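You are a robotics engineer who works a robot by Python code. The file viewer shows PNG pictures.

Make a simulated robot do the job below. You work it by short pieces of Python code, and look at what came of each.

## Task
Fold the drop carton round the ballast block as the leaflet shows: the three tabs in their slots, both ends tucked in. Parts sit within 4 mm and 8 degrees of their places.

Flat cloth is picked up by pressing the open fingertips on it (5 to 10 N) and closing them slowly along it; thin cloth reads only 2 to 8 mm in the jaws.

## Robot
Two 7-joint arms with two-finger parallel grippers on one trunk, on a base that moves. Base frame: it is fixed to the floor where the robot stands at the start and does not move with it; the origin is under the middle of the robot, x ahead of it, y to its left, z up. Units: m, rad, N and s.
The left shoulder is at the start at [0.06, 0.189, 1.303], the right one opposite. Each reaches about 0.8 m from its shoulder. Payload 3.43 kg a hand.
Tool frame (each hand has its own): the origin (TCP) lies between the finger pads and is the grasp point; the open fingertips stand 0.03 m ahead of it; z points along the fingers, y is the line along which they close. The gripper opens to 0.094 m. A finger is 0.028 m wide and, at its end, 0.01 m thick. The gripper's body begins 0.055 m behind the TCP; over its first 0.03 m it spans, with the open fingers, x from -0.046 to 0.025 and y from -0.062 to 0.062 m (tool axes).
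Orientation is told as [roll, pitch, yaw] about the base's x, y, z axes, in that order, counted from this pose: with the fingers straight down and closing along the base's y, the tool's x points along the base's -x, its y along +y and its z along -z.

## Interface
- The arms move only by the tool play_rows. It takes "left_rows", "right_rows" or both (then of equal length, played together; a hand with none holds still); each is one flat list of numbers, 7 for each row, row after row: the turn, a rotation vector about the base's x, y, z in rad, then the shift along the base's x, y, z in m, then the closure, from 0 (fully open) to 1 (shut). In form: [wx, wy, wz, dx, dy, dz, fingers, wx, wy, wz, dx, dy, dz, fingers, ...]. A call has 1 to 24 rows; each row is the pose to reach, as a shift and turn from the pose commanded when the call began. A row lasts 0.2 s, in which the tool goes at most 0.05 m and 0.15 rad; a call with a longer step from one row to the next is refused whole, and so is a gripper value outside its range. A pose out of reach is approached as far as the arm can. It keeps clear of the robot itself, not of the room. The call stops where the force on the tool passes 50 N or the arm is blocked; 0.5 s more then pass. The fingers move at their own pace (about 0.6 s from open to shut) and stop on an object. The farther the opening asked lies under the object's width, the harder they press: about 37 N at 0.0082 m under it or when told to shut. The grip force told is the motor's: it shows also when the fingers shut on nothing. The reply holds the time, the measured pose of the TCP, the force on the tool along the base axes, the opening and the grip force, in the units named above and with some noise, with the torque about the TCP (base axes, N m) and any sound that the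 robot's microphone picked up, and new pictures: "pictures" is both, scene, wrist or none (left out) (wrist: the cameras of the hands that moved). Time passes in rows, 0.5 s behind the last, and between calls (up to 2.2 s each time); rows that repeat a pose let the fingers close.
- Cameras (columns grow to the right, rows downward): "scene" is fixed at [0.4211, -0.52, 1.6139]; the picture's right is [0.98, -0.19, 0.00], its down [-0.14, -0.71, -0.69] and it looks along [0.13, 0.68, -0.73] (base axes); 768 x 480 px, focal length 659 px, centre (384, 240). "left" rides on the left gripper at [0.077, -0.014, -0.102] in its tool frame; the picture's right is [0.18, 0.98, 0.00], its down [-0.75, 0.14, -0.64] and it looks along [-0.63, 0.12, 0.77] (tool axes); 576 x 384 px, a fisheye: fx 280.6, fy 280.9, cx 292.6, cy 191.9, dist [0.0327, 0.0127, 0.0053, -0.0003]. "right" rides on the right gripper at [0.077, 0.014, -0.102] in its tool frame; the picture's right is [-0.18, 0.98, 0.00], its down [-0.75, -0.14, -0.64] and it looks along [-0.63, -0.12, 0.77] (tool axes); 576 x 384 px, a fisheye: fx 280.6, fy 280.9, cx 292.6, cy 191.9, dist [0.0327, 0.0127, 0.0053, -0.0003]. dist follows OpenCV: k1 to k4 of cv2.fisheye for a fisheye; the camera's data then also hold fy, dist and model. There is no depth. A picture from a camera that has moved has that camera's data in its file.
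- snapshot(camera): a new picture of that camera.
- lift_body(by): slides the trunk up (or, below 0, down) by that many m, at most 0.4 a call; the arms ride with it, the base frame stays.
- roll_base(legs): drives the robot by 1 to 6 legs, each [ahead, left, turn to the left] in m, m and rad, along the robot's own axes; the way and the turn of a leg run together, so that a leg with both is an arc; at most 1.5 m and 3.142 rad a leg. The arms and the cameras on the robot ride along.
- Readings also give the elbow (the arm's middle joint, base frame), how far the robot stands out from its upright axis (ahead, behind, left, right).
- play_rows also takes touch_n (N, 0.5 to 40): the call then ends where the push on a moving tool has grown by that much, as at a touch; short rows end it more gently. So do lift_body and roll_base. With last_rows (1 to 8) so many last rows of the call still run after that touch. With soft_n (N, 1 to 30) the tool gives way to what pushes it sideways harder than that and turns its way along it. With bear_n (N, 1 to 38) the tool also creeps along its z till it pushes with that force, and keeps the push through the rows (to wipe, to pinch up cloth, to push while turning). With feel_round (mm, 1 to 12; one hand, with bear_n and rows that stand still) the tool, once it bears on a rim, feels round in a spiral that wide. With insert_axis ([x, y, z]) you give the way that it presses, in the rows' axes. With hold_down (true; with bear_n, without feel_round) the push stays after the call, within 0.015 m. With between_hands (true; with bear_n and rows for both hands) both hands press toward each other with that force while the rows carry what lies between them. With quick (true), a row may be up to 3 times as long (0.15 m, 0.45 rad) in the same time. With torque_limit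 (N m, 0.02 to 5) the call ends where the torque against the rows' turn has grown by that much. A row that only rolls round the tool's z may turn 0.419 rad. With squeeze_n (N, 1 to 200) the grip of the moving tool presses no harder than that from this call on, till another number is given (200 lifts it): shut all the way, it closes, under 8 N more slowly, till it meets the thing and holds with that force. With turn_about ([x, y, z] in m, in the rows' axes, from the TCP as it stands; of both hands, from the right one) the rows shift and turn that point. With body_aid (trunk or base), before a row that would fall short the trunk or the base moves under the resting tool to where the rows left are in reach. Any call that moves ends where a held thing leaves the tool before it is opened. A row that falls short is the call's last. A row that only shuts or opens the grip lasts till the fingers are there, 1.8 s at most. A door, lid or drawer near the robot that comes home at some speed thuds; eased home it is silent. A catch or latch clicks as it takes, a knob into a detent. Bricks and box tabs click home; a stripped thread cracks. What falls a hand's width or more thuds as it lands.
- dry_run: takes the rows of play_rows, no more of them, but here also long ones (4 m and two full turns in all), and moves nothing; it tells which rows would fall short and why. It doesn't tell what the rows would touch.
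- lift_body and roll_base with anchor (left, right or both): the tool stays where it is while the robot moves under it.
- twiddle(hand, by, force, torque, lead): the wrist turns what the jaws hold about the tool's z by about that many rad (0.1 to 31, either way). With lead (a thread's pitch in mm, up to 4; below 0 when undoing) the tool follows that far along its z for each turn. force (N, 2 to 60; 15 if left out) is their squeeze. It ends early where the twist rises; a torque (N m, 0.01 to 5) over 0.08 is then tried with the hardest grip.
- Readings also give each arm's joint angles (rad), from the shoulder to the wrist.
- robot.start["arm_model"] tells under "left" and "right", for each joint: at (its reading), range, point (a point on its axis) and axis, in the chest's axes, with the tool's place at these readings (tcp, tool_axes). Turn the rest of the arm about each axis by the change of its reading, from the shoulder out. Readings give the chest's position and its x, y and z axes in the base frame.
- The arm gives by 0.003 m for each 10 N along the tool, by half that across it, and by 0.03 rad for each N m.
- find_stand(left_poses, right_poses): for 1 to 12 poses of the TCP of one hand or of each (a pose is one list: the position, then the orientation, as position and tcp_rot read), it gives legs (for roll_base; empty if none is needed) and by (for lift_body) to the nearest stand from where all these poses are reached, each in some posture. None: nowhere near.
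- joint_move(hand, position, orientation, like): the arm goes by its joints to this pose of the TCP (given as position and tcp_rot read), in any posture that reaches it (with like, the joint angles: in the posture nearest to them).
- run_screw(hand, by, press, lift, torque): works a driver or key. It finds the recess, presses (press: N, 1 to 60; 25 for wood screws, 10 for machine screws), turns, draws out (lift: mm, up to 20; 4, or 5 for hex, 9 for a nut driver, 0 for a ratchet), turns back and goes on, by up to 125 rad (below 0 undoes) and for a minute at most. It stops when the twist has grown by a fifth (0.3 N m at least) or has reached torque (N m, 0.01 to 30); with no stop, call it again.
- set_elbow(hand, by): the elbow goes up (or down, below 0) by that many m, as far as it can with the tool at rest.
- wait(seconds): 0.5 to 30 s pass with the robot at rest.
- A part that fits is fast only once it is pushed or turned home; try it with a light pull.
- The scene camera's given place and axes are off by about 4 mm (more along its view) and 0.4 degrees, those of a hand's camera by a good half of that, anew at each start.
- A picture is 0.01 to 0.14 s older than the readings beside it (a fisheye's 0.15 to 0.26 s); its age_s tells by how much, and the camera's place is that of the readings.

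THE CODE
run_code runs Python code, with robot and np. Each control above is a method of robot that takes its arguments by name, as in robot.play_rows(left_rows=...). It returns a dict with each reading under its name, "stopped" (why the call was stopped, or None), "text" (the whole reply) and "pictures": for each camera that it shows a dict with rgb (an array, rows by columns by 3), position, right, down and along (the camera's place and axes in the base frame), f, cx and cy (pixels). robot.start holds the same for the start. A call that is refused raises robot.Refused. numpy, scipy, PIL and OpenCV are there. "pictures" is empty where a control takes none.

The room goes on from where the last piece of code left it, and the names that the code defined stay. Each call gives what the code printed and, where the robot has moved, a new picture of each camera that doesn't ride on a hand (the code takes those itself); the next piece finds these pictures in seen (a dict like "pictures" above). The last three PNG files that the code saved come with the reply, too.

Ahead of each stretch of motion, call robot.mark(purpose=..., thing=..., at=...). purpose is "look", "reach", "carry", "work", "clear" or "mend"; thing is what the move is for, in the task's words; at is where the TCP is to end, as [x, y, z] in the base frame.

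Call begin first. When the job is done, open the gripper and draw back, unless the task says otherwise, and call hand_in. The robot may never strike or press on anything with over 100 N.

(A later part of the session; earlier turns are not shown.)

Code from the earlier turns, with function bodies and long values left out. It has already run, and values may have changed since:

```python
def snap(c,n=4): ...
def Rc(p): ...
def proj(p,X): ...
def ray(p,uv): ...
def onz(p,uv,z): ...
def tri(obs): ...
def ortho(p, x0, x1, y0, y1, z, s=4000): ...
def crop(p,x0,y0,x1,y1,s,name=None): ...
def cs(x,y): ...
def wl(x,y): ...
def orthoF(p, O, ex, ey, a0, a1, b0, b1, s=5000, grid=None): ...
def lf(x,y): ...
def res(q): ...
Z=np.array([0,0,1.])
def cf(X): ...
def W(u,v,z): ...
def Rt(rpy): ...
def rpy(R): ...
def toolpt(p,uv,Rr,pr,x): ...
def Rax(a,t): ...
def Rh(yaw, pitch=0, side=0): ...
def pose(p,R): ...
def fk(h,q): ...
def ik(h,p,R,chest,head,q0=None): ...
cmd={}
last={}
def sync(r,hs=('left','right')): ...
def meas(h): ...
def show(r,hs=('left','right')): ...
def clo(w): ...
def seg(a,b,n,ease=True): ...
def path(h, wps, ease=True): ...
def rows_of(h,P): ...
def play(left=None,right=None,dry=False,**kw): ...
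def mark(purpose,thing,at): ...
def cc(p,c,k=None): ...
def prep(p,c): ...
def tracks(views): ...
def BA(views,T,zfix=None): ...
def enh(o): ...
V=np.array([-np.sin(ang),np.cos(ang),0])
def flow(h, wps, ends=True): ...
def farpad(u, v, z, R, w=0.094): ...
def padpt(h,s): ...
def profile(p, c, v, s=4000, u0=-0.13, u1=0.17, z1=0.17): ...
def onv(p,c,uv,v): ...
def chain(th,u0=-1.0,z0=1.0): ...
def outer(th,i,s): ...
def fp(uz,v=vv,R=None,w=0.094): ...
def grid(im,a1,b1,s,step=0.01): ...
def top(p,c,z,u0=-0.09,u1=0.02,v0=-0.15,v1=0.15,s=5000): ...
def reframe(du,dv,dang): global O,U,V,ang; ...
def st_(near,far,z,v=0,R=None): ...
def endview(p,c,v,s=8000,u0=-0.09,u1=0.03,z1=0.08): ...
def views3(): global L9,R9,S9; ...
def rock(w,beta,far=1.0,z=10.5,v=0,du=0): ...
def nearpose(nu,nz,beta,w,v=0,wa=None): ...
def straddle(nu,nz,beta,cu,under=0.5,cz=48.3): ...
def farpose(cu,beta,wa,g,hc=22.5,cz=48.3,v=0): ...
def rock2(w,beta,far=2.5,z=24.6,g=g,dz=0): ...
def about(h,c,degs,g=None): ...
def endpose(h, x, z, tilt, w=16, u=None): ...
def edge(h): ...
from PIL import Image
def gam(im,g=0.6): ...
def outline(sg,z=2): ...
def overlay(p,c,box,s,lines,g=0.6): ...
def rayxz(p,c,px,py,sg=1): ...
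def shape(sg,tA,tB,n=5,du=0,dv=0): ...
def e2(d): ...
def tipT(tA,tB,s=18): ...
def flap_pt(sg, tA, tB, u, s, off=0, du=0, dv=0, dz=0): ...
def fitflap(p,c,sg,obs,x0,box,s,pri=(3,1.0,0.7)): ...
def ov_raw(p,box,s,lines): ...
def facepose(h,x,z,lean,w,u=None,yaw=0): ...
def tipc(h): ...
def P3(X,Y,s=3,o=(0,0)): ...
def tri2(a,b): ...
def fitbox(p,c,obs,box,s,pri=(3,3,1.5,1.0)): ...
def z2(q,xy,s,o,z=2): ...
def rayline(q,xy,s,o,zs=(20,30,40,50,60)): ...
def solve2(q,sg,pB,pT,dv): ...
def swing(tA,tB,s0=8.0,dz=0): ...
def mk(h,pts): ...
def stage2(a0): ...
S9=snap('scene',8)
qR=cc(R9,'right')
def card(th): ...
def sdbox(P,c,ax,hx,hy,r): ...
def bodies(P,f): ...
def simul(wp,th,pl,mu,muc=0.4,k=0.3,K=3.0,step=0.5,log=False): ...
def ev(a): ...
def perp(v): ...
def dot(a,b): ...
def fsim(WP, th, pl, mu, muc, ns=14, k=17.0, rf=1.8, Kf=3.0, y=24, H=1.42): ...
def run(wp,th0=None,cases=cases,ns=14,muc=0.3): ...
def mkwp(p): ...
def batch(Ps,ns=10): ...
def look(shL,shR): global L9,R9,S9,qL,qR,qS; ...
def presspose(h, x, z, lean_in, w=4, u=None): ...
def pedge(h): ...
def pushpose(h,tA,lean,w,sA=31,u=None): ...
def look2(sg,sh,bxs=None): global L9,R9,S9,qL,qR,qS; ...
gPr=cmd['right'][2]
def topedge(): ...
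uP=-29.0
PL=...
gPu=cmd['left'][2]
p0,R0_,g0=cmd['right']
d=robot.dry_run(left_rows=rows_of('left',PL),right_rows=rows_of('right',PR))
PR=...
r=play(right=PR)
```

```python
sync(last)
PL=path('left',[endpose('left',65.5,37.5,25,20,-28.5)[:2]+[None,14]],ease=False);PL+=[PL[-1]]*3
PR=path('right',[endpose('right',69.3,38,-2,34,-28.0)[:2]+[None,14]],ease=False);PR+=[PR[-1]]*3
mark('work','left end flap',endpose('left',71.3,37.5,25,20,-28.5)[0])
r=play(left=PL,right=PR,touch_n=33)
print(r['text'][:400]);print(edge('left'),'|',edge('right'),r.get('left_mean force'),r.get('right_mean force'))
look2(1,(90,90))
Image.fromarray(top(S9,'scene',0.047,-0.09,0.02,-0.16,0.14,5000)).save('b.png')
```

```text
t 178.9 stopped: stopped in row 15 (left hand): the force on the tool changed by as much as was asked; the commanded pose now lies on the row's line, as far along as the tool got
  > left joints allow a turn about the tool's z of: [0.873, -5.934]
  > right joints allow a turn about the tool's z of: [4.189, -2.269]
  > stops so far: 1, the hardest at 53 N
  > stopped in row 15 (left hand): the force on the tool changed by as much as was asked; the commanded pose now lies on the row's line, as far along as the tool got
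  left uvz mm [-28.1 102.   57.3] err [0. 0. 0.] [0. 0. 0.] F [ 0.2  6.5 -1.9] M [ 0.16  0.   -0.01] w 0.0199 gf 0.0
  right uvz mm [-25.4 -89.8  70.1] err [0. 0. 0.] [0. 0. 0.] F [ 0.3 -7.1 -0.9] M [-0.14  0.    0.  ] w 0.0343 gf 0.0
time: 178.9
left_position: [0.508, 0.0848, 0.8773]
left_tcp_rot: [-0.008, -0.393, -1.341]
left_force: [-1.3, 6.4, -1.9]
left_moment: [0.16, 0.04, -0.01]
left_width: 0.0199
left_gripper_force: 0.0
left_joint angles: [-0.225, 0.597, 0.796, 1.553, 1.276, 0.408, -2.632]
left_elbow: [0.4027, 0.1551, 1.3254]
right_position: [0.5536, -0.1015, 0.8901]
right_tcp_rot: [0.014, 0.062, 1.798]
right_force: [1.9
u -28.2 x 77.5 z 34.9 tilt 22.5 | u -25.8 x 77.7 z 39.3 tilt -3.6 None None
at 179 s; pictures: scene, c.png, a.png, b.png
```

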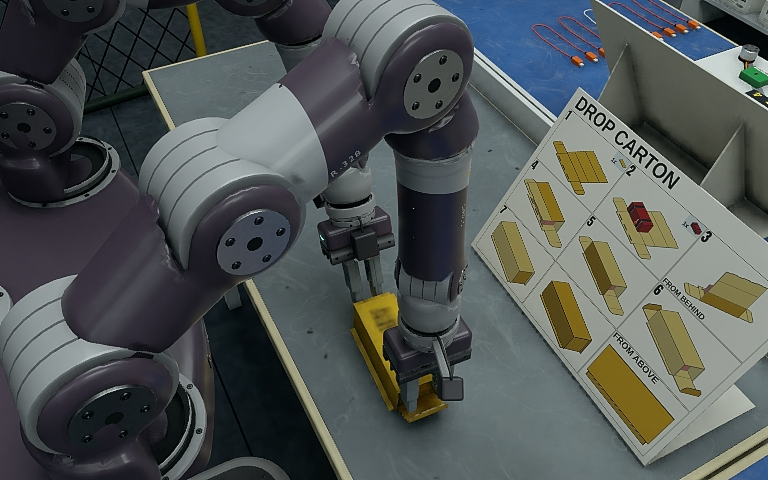

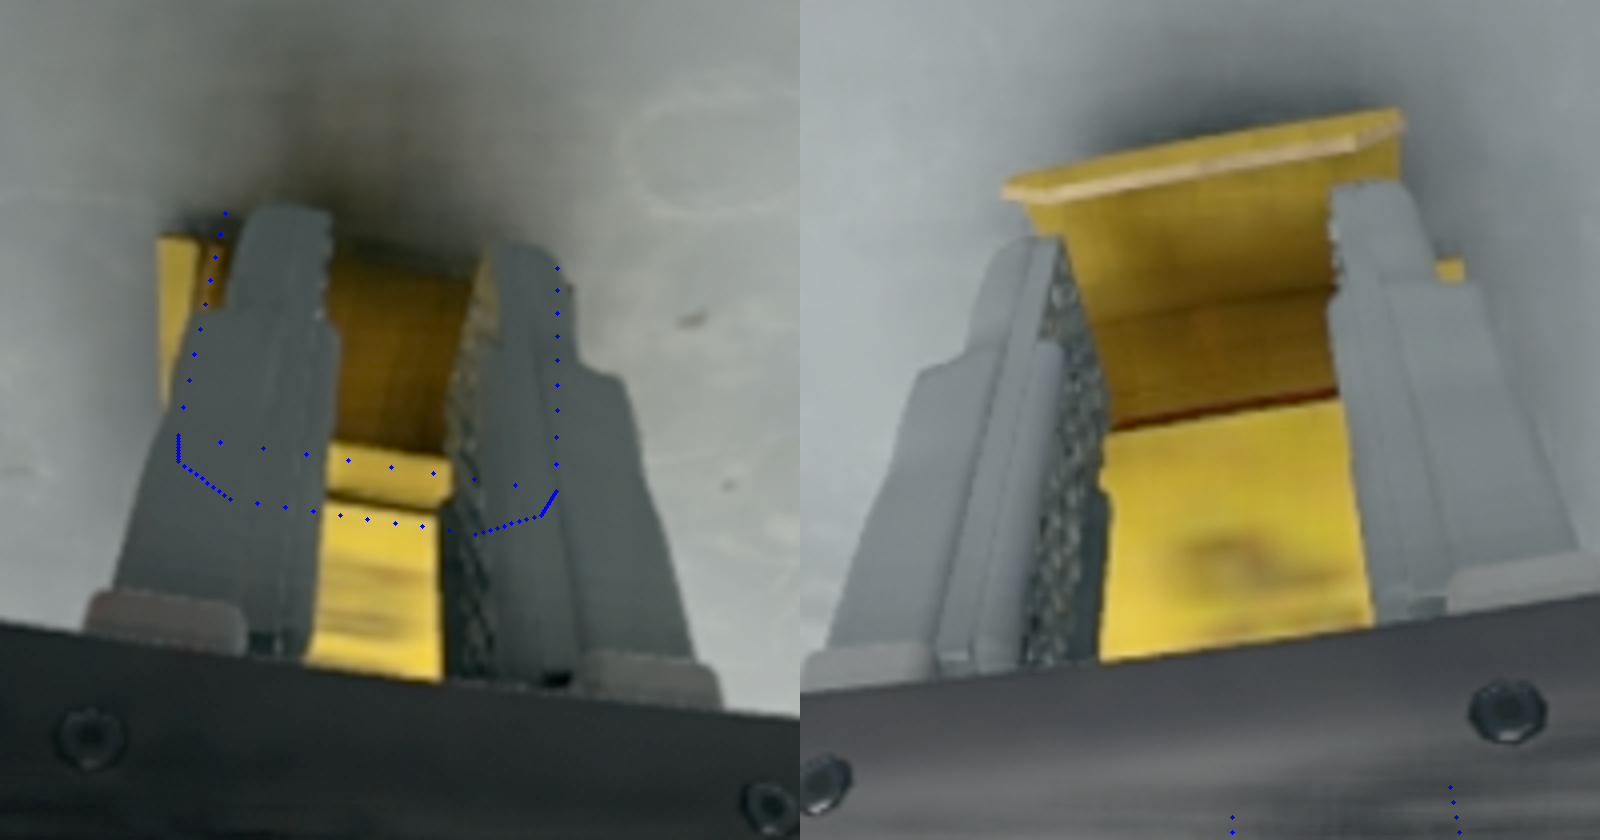

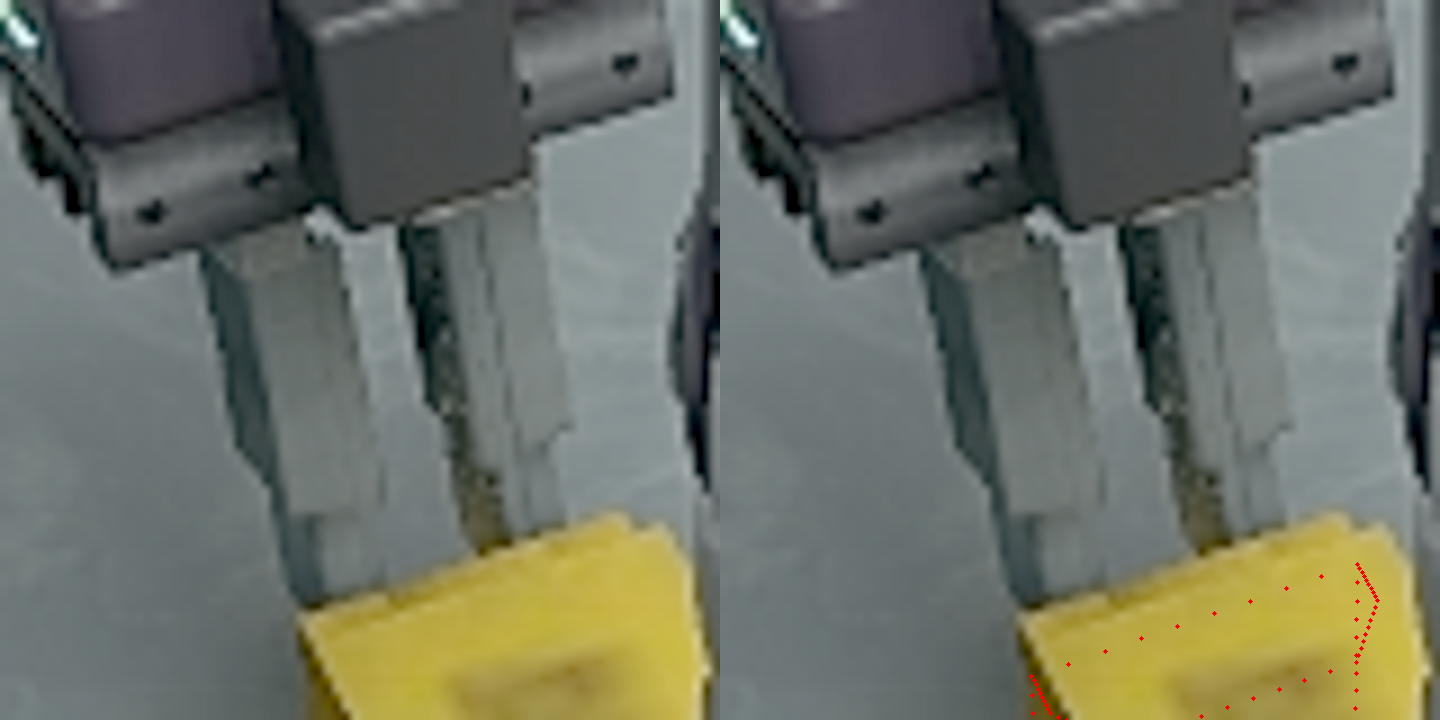

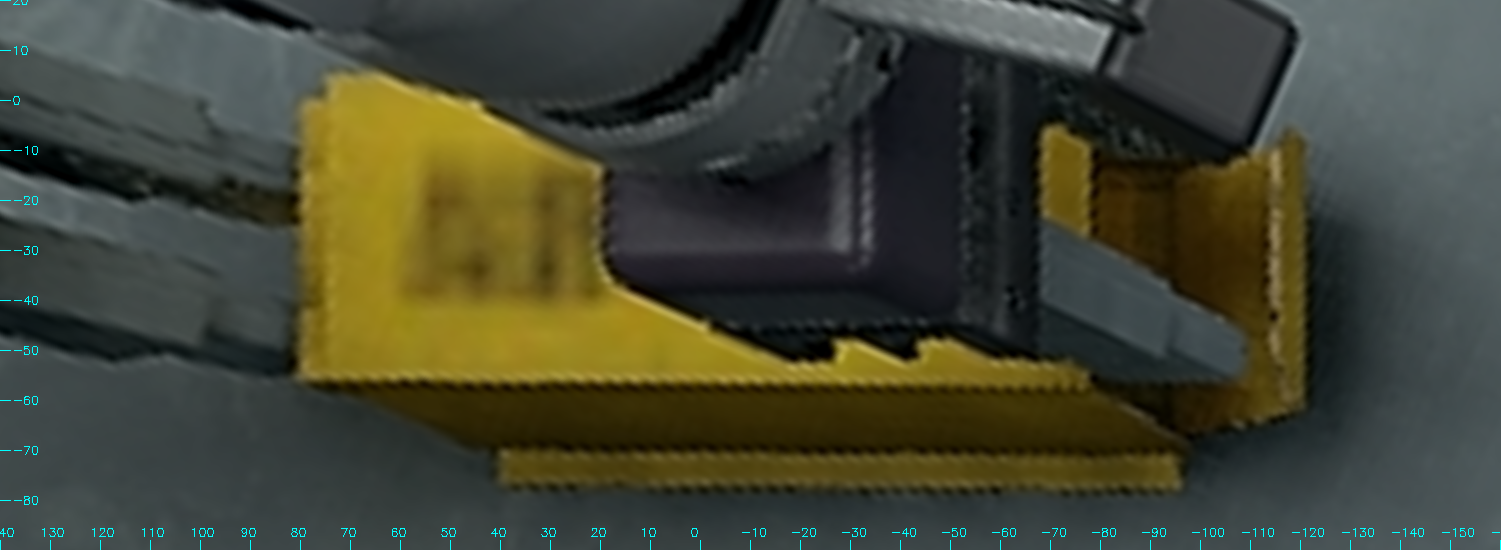

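```python
sync(last)
p,R,g_=cmd['left']
PL=flow('left',[[p+V*0.003,R,g_,2],[p+V*0.0035+Z*0.0015,R,clo(0.004),3]])
mark('look','left end flap',PL[-1][0])
r=play(left=PL)
print(edge('left'),'|',edge('right'))
L0=snap('left',16);S0=snap('scene',16)
gam(crop(L0,220,100,370,230,9),0.7).save('c.png')
Image.fromarray(endview(L0,'left',0.0765,s=12000,u0=-0.08,u1=0.02,z1=0.065)).save('a.png')
```

```text
max step 0.0019 0.0 rows 5
t 180.7 stopped: None
  > left joints allow a turn about the tool's z of: [0.873, -5.934]
  > stops so far: 1, the hardest at 53 N
  left uvz mm [-29.3 104.9  58.3] err [-1.2 -0.6 -0.5] [-0.5 -0.1 -0. ] F [ 1.1  2.4 -1.9] M [ 0.09 -0.01 -0.02] w 0.0048 gf 0.1
  right uvz mm [-27.8 -89.8  69.3] err [-2.4  0.  -0.8] [ 0.2 -0.1 -0.1] F [-0.9 -2.9 -0.5] M [-0.07  0.03  0.02] w 0.0343 gf 0.7
u -29.4 x 80.3 z 36.1 tilt 23.0 | u -28.2 x 77.6 z 38.5 tilt -3.4
at 181 s; pictures: scene, c.png, a.png
```

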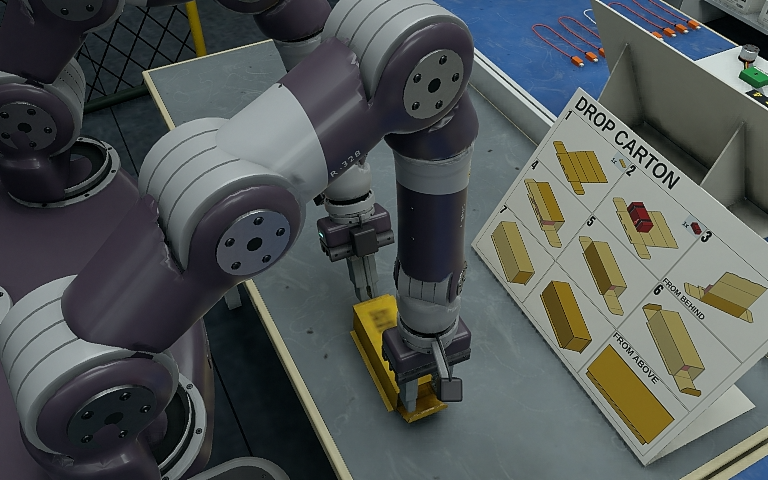

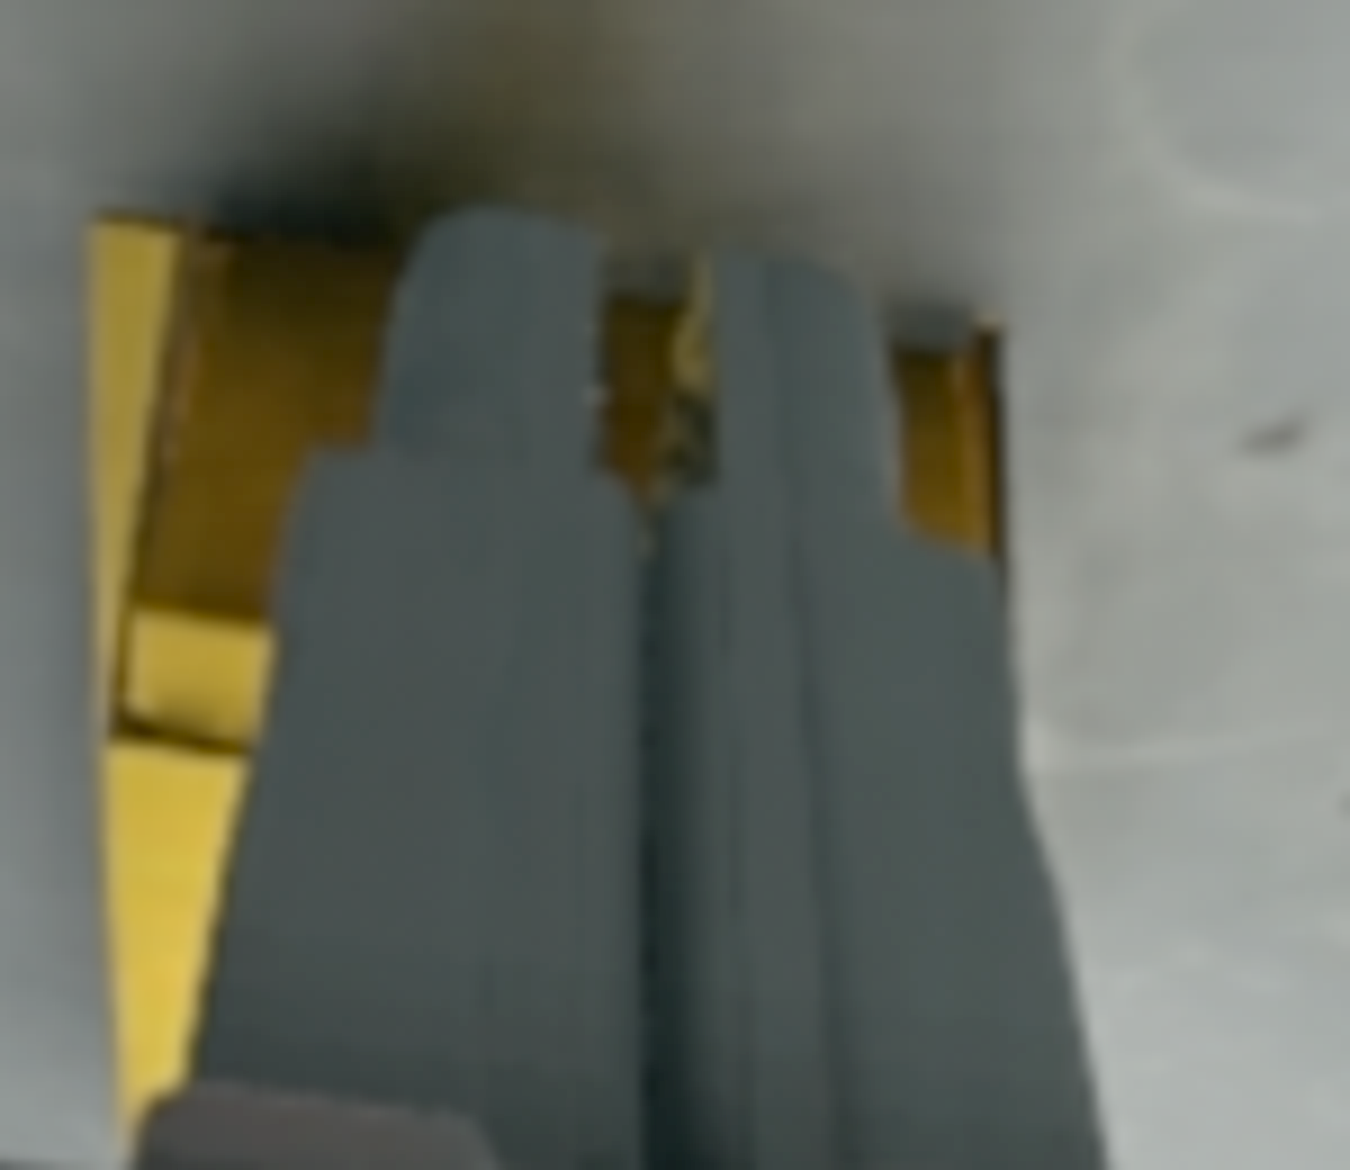

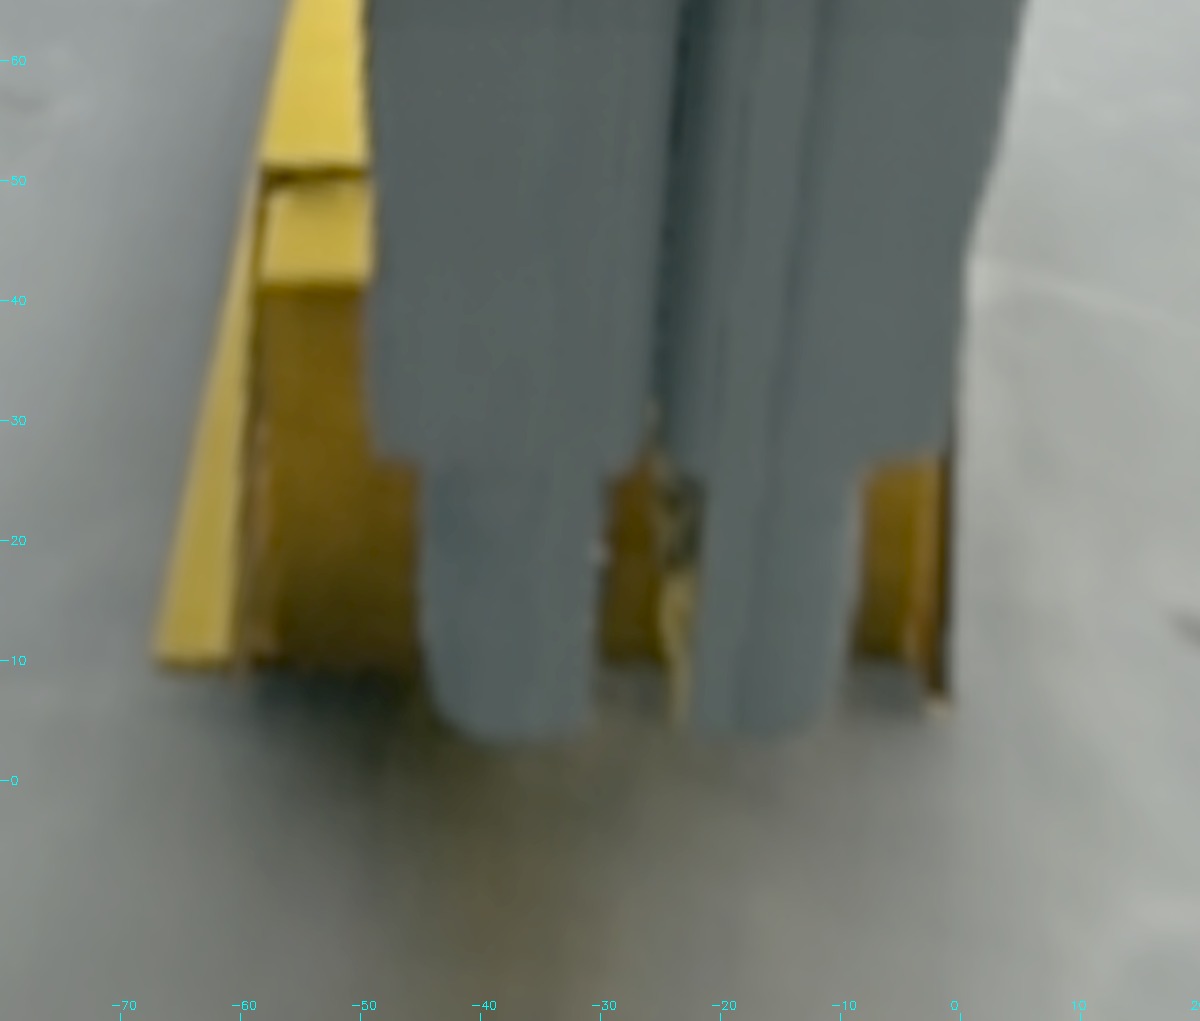

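```python
Image.fromarray(np.vstack([top(S0,'scene',0.047,-0.09,0.02,-0.16,0.14,5000),top(S0,'scene',0.002,-0.09,0.02,-0.16,0.14,5000)])).save('b.png')
R9=snap('right',8);gam(crop(R9,200,70,400,260,5),0.7).save('c.png')
```

```text
at 181 s; pictures: b.png, c.png
```

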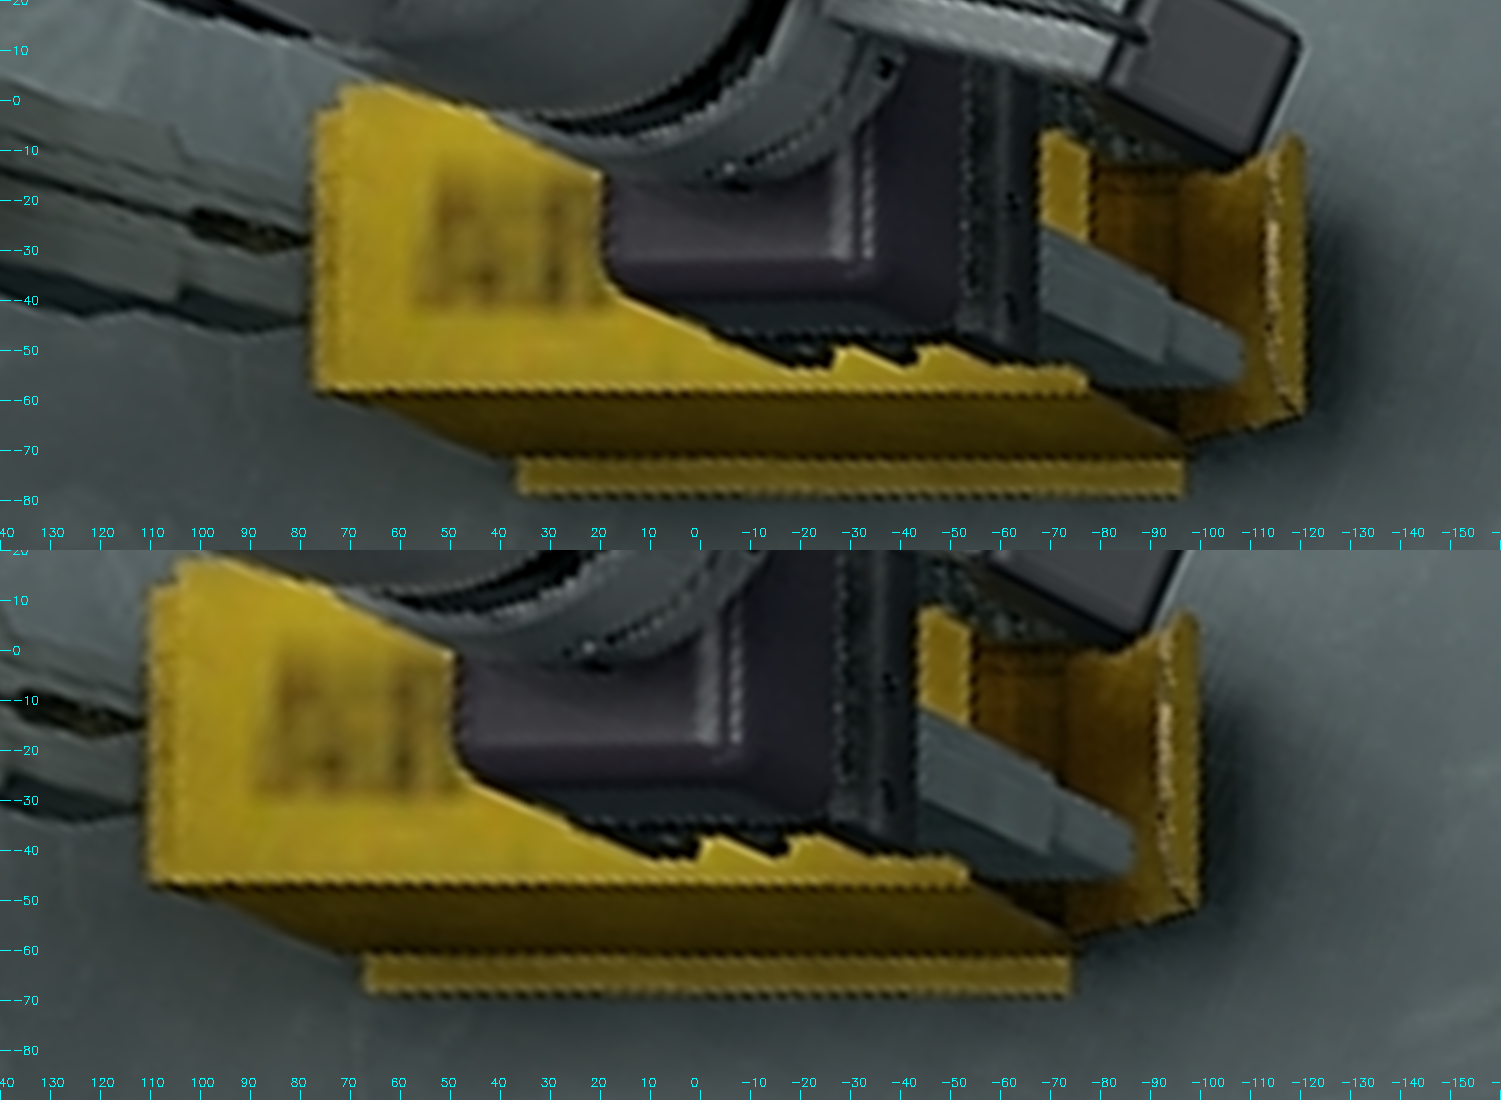

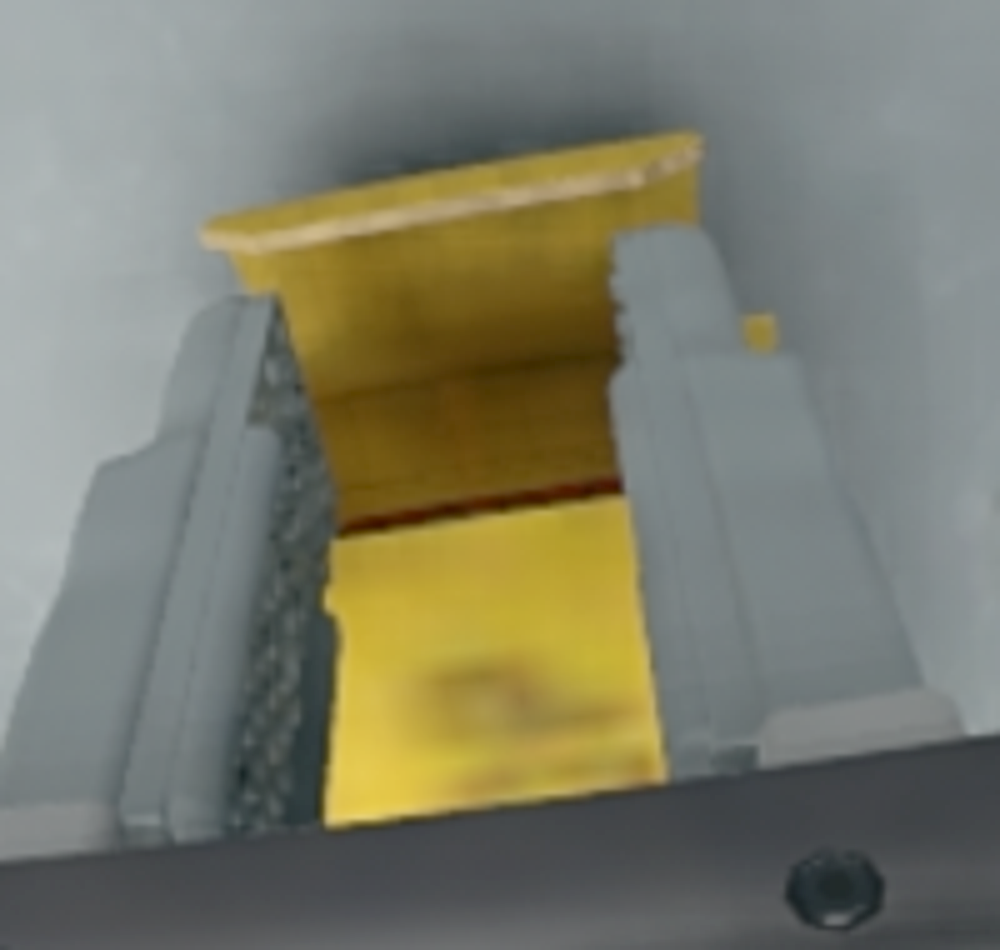

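```python
reframe(0,-0.0032,0);sync(last,['right'])
PR=flow('right',[endpose('right',76.5,38,-2,70,-27.5)+[2],endpose('right',72,34,-1,80,-27.5)+[2],endpose('right',40,8,0,76,-27.4)+[6]])
PR+=[[PR[-1][0],PR[-1][1],clo(0.059)]]*3
d=robot.dry_run(right_rows=rows_of('right',PR));print(d['text'][:300])
mark('reach','carton',PR[-1][0])
r=play(right=PR,squeeze_n=200)
print(edge('left'),'|',edge('right'),r.get('right_mean force'))
L1=snap('left',16);S1=snap('scene',16)
def cmpL(ims,name='c.png'):
    Image.fromarray(np.hstack([np.array(gam(crop(p,222,112,272,202,12),0.7)) for p in ims])).save(name)
cmpL([L0,L1])
Image.fromarray(np.vstack([top(S1,'scene',0.047,-0.09,0.02,-0.16,0.14,5000),top(S1,'scene',0.002,-0.09,0.02,-0.16,0.14,5000)])).save('b.png')
```

```text
max step 0.0093 0.015 rows 10
every row is in reach
t 184.0 stopped: None
  > right joints allow a turn about the tool's z of: [4.189, -4.538]
  > stops so far: 1, the hardest at 53 N
  left uvz mm [-28.1 106.9  60.4] err [-0.  -1.8  1.6] [-0.7 -0.2 -0.1] F [-0.7  1.8  0. ] M [ 0.04 -0.02 -0.01] w 0.0048 gf 0.1
  right uvz mm [-27.  -52.8  38.8] err [0.4 1.2 0.8] [ 0.3 -0.3 -0. ] F [-2.5 -1.9  0.6] M [-0.05 -0.06  0.  ] w 0.0661 gf 29.7
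u -28.2 x 82.2 z 38.3 tilt 23.2 | u -26.8 x 38.6 z 8.9 tilt 0.3 [-1.16, -2.16, 1.33]
at 184 s; pictures: scene, c.png, b.png
```

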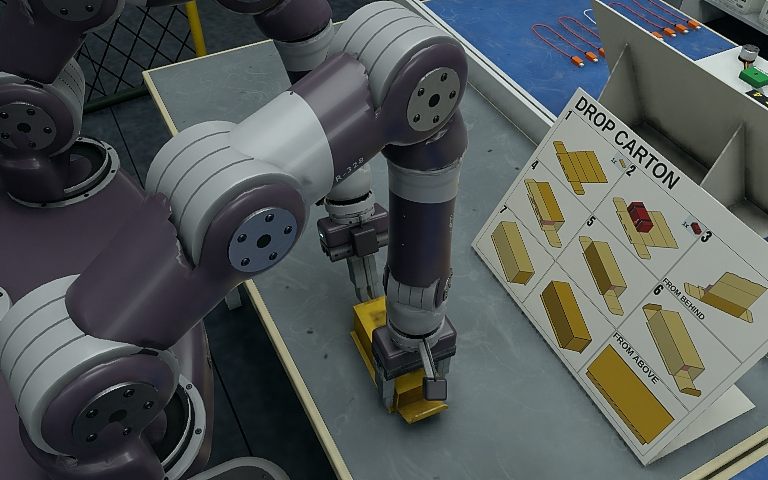

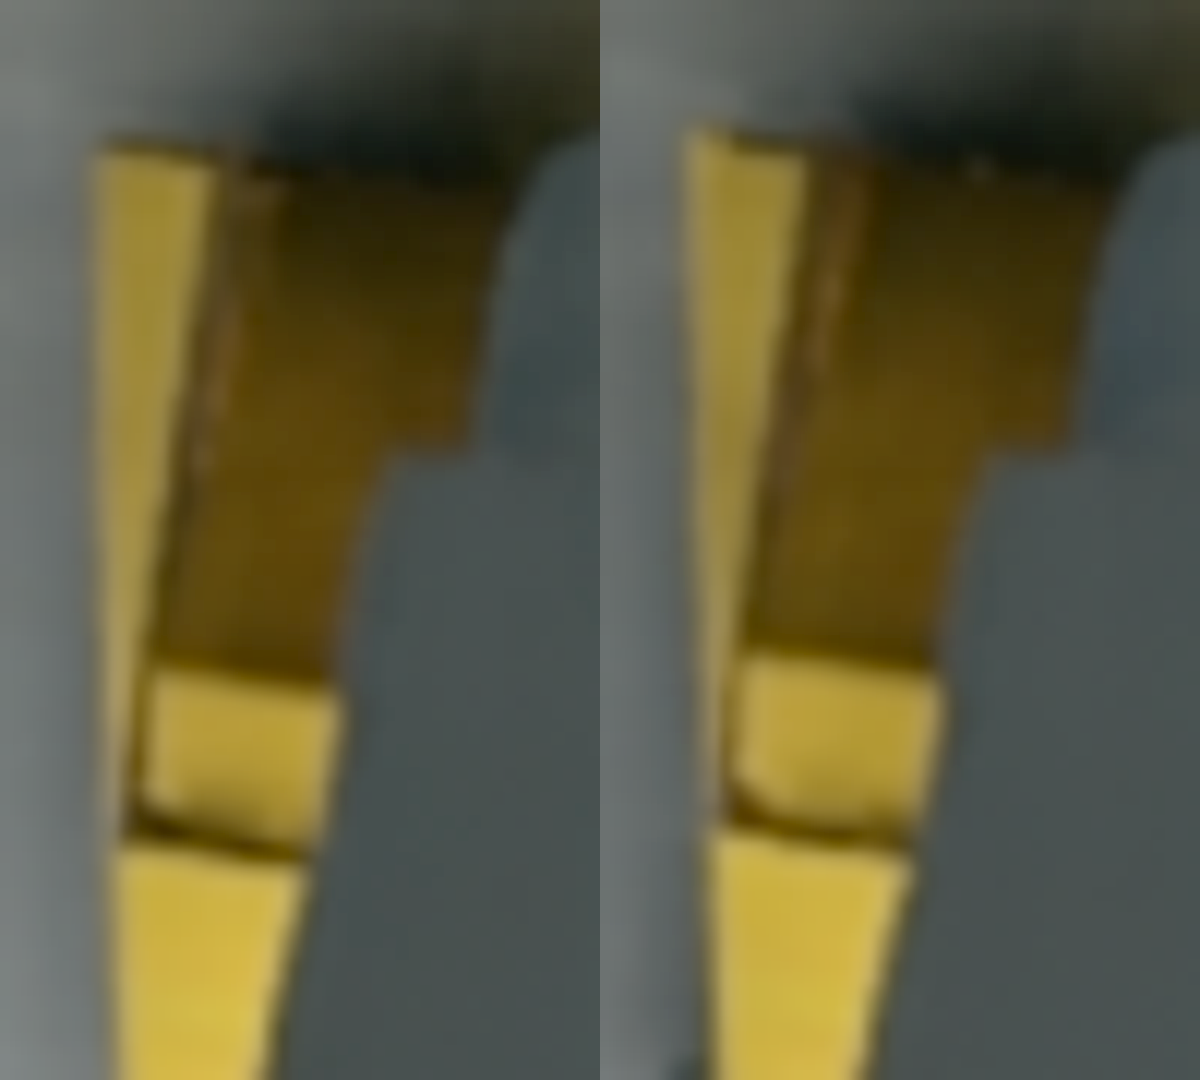

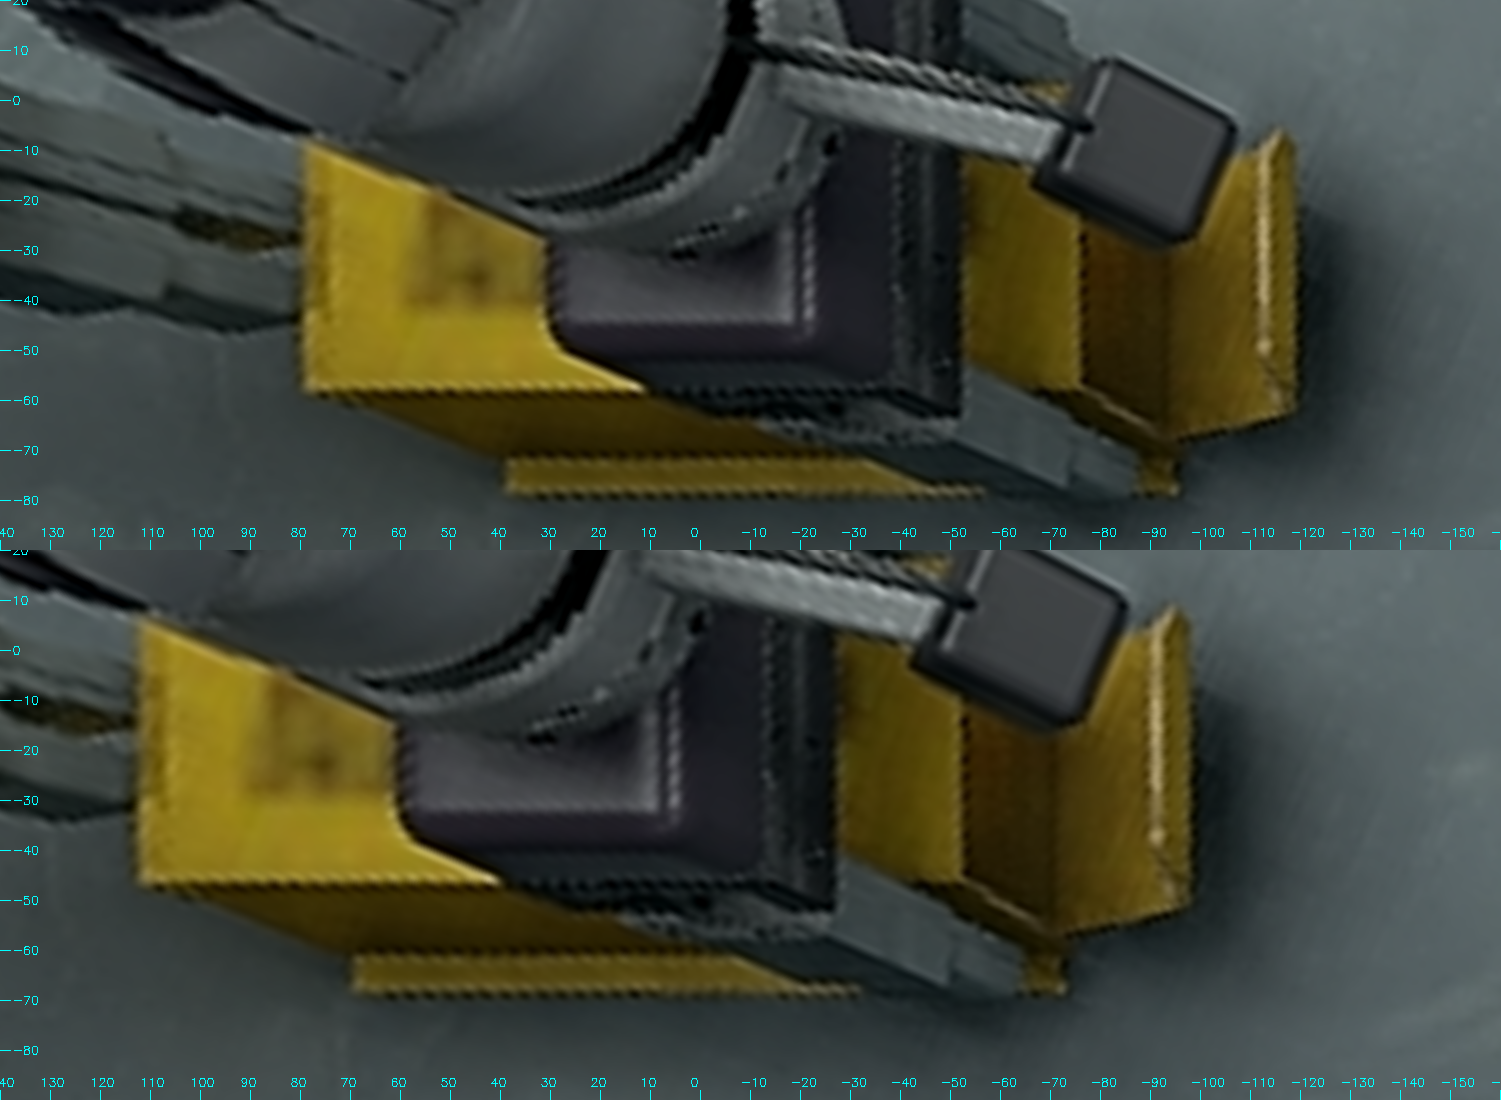

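```python
L9=snap('left',8);R9=snap('right',8);S9=snap('scene',8)
Image.fromarray(np.hstack([np.array(gam(crop(L9,0,0,576,384,2),0.7))])).save('a.png')
Image.fromarray(np.hstack([np.array(gam(crop(R9,0,0,576,384,2),0.7))])).save('b.png')
gam(crop(S9,250,150,530,430,4),0.7).save('c.png')
print(edge('left'));print(edge('right'));print(last['text'])
```

```text
u -28.2 x 82.2 z 38.3 tilt 23.2
u -26.8 x 38.6 z 8.9 tilt 0.3
time: 184.0
left_position: [0.5076, 0.0865, 0.8804]
left_tcp_rot: [-0.005, -0.405, -1.344]
left_force: [-1.1, 1.6, 0.0]
left_mean force: [-0.07, 1.05, -0.31]
left_moment: [0.04, -0.01, -0.01]
left_width: 0.0048
left_gripper_force: 0.1
left_joint angles: [-0.213, 0.592, 0.794, 1.557, 1.265, 0.421, -2.632]
left_elbow: [0.399, 0.1594, 1.327]
right_position: [0.5445, -0.0689, 0.8588]
right_tcp_rot: [-0.005, -0.006, 1.796]
right_force: [-2.0, -2.4, 0.6]
right_mean force: [-1.16, -2.16, 1.33]
right_moment: [-0.04, -0.07, 0.0]
right_width: 0.0661
right_gripper_force: 29.7
right_joint angles: [-0.199, 0.991, 0.07, 2.077, -0.606, -0.005, -0.716]
right_elbow: [0.5109, -0.0876, 1.3328]
right joints allow a turn about the tool's z of: [4.189, -4.538]
trunk travel left (down, up): [-0.773, 0.217]
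robot x, y, heading: [0.1416, -0.0552, 0.275]
stands out: [0.444, 0.255, 0.267, 0.266]
chest position: [0.1468, -0.0534, 1.2005]
chest axes: [[0.9622, 0.2724, -0.0016], [-0.2724, 0.9622, 0.0001], [0.0016, 0.0003, 1.0]]
stops so far: 1, the hardest at 53 N
at 184 s; pictures: a.png, b.png, c.png
```

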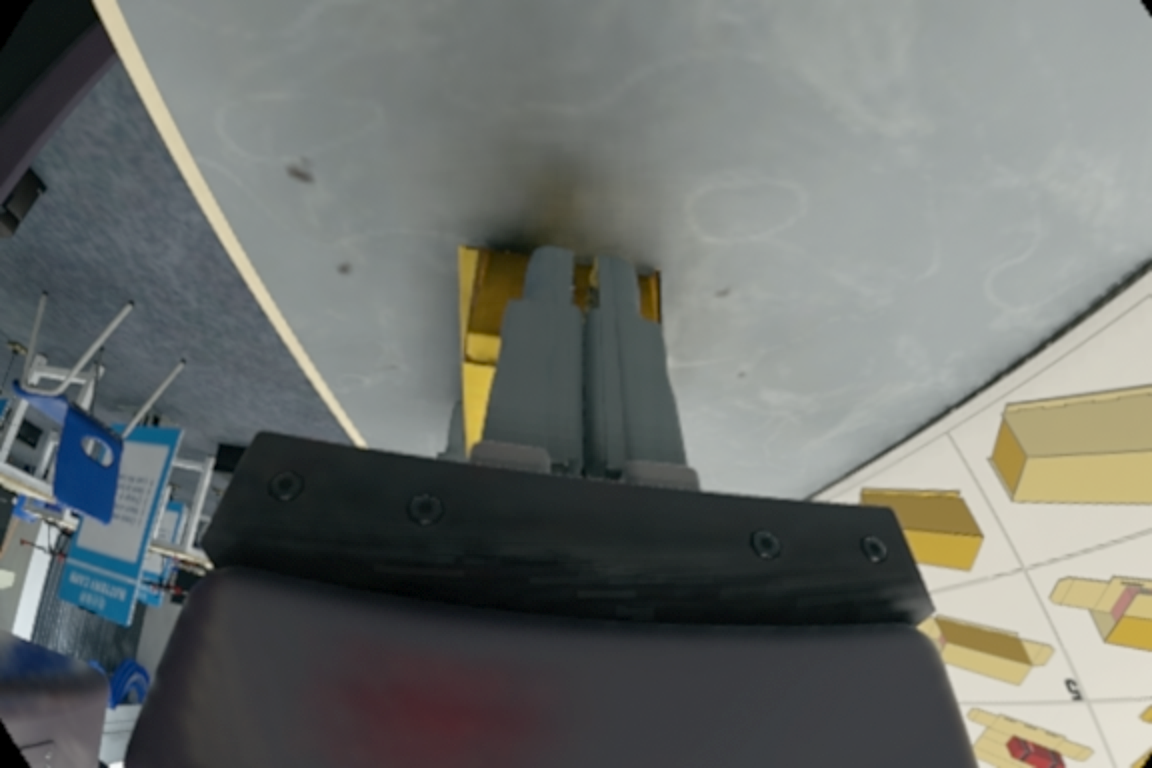

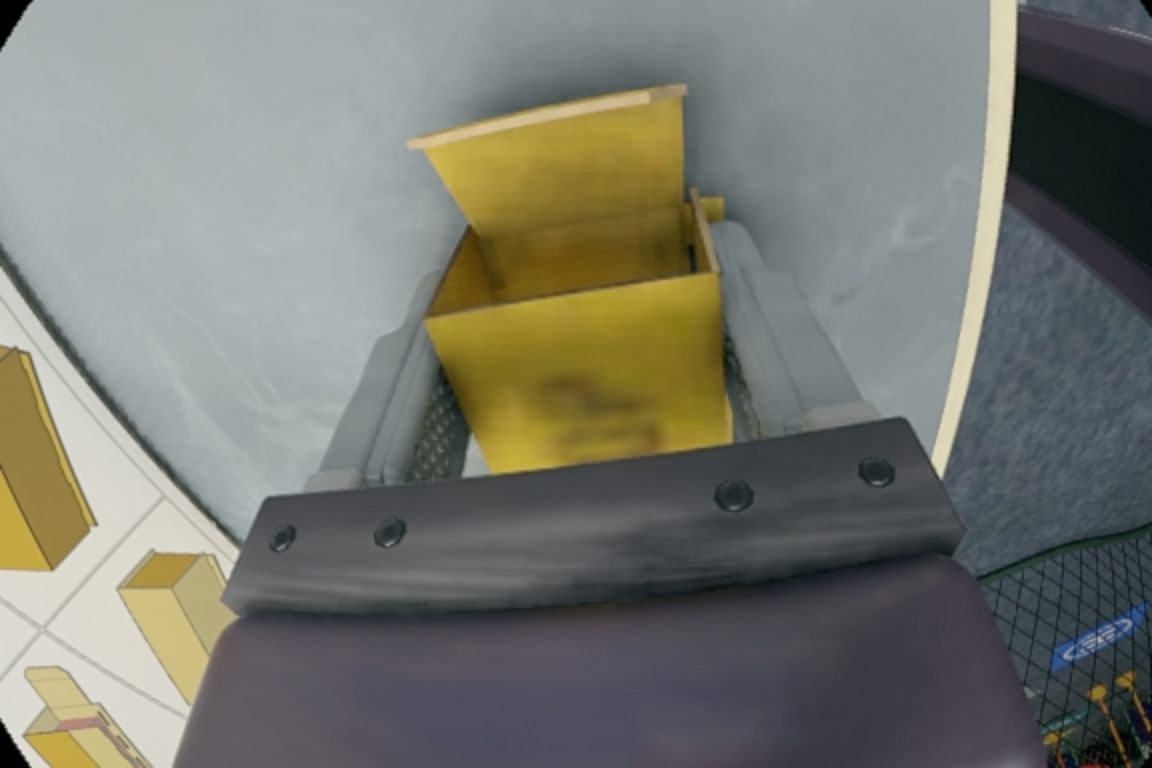

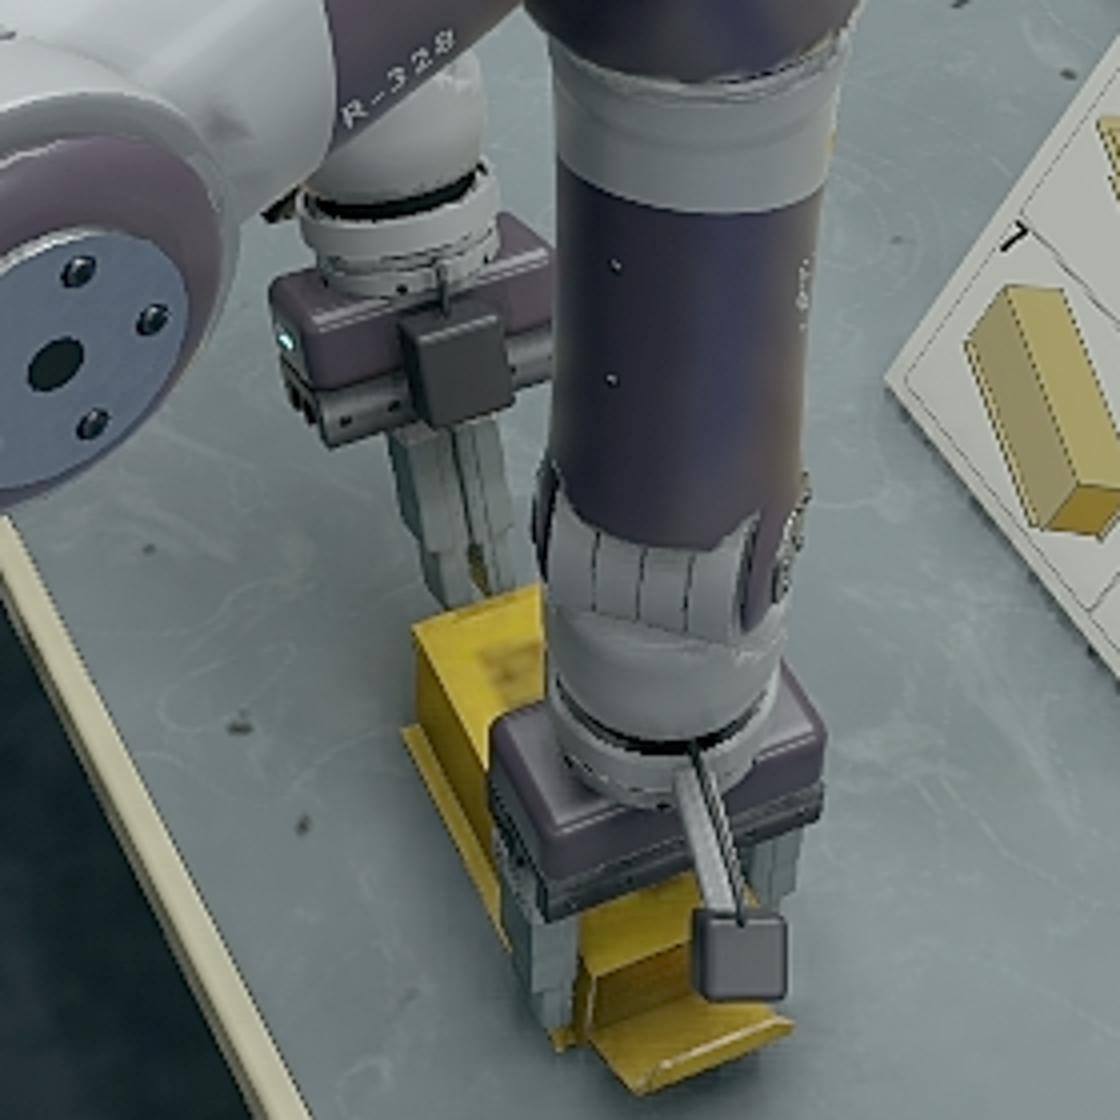

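```python
L9=snap('left',16);R9=snap('right',16)
gam(crop(R9,195,30,375,190,6),0.7).save('a.png')
gam(crop(R9,325,35,375,150,9),0.7).save('b.png')
gam(crop(L9,222,112,272,202,12),0.7).save('c.png')
```

```text
at 184 s; pictures: a.png, b.png, c.png
```

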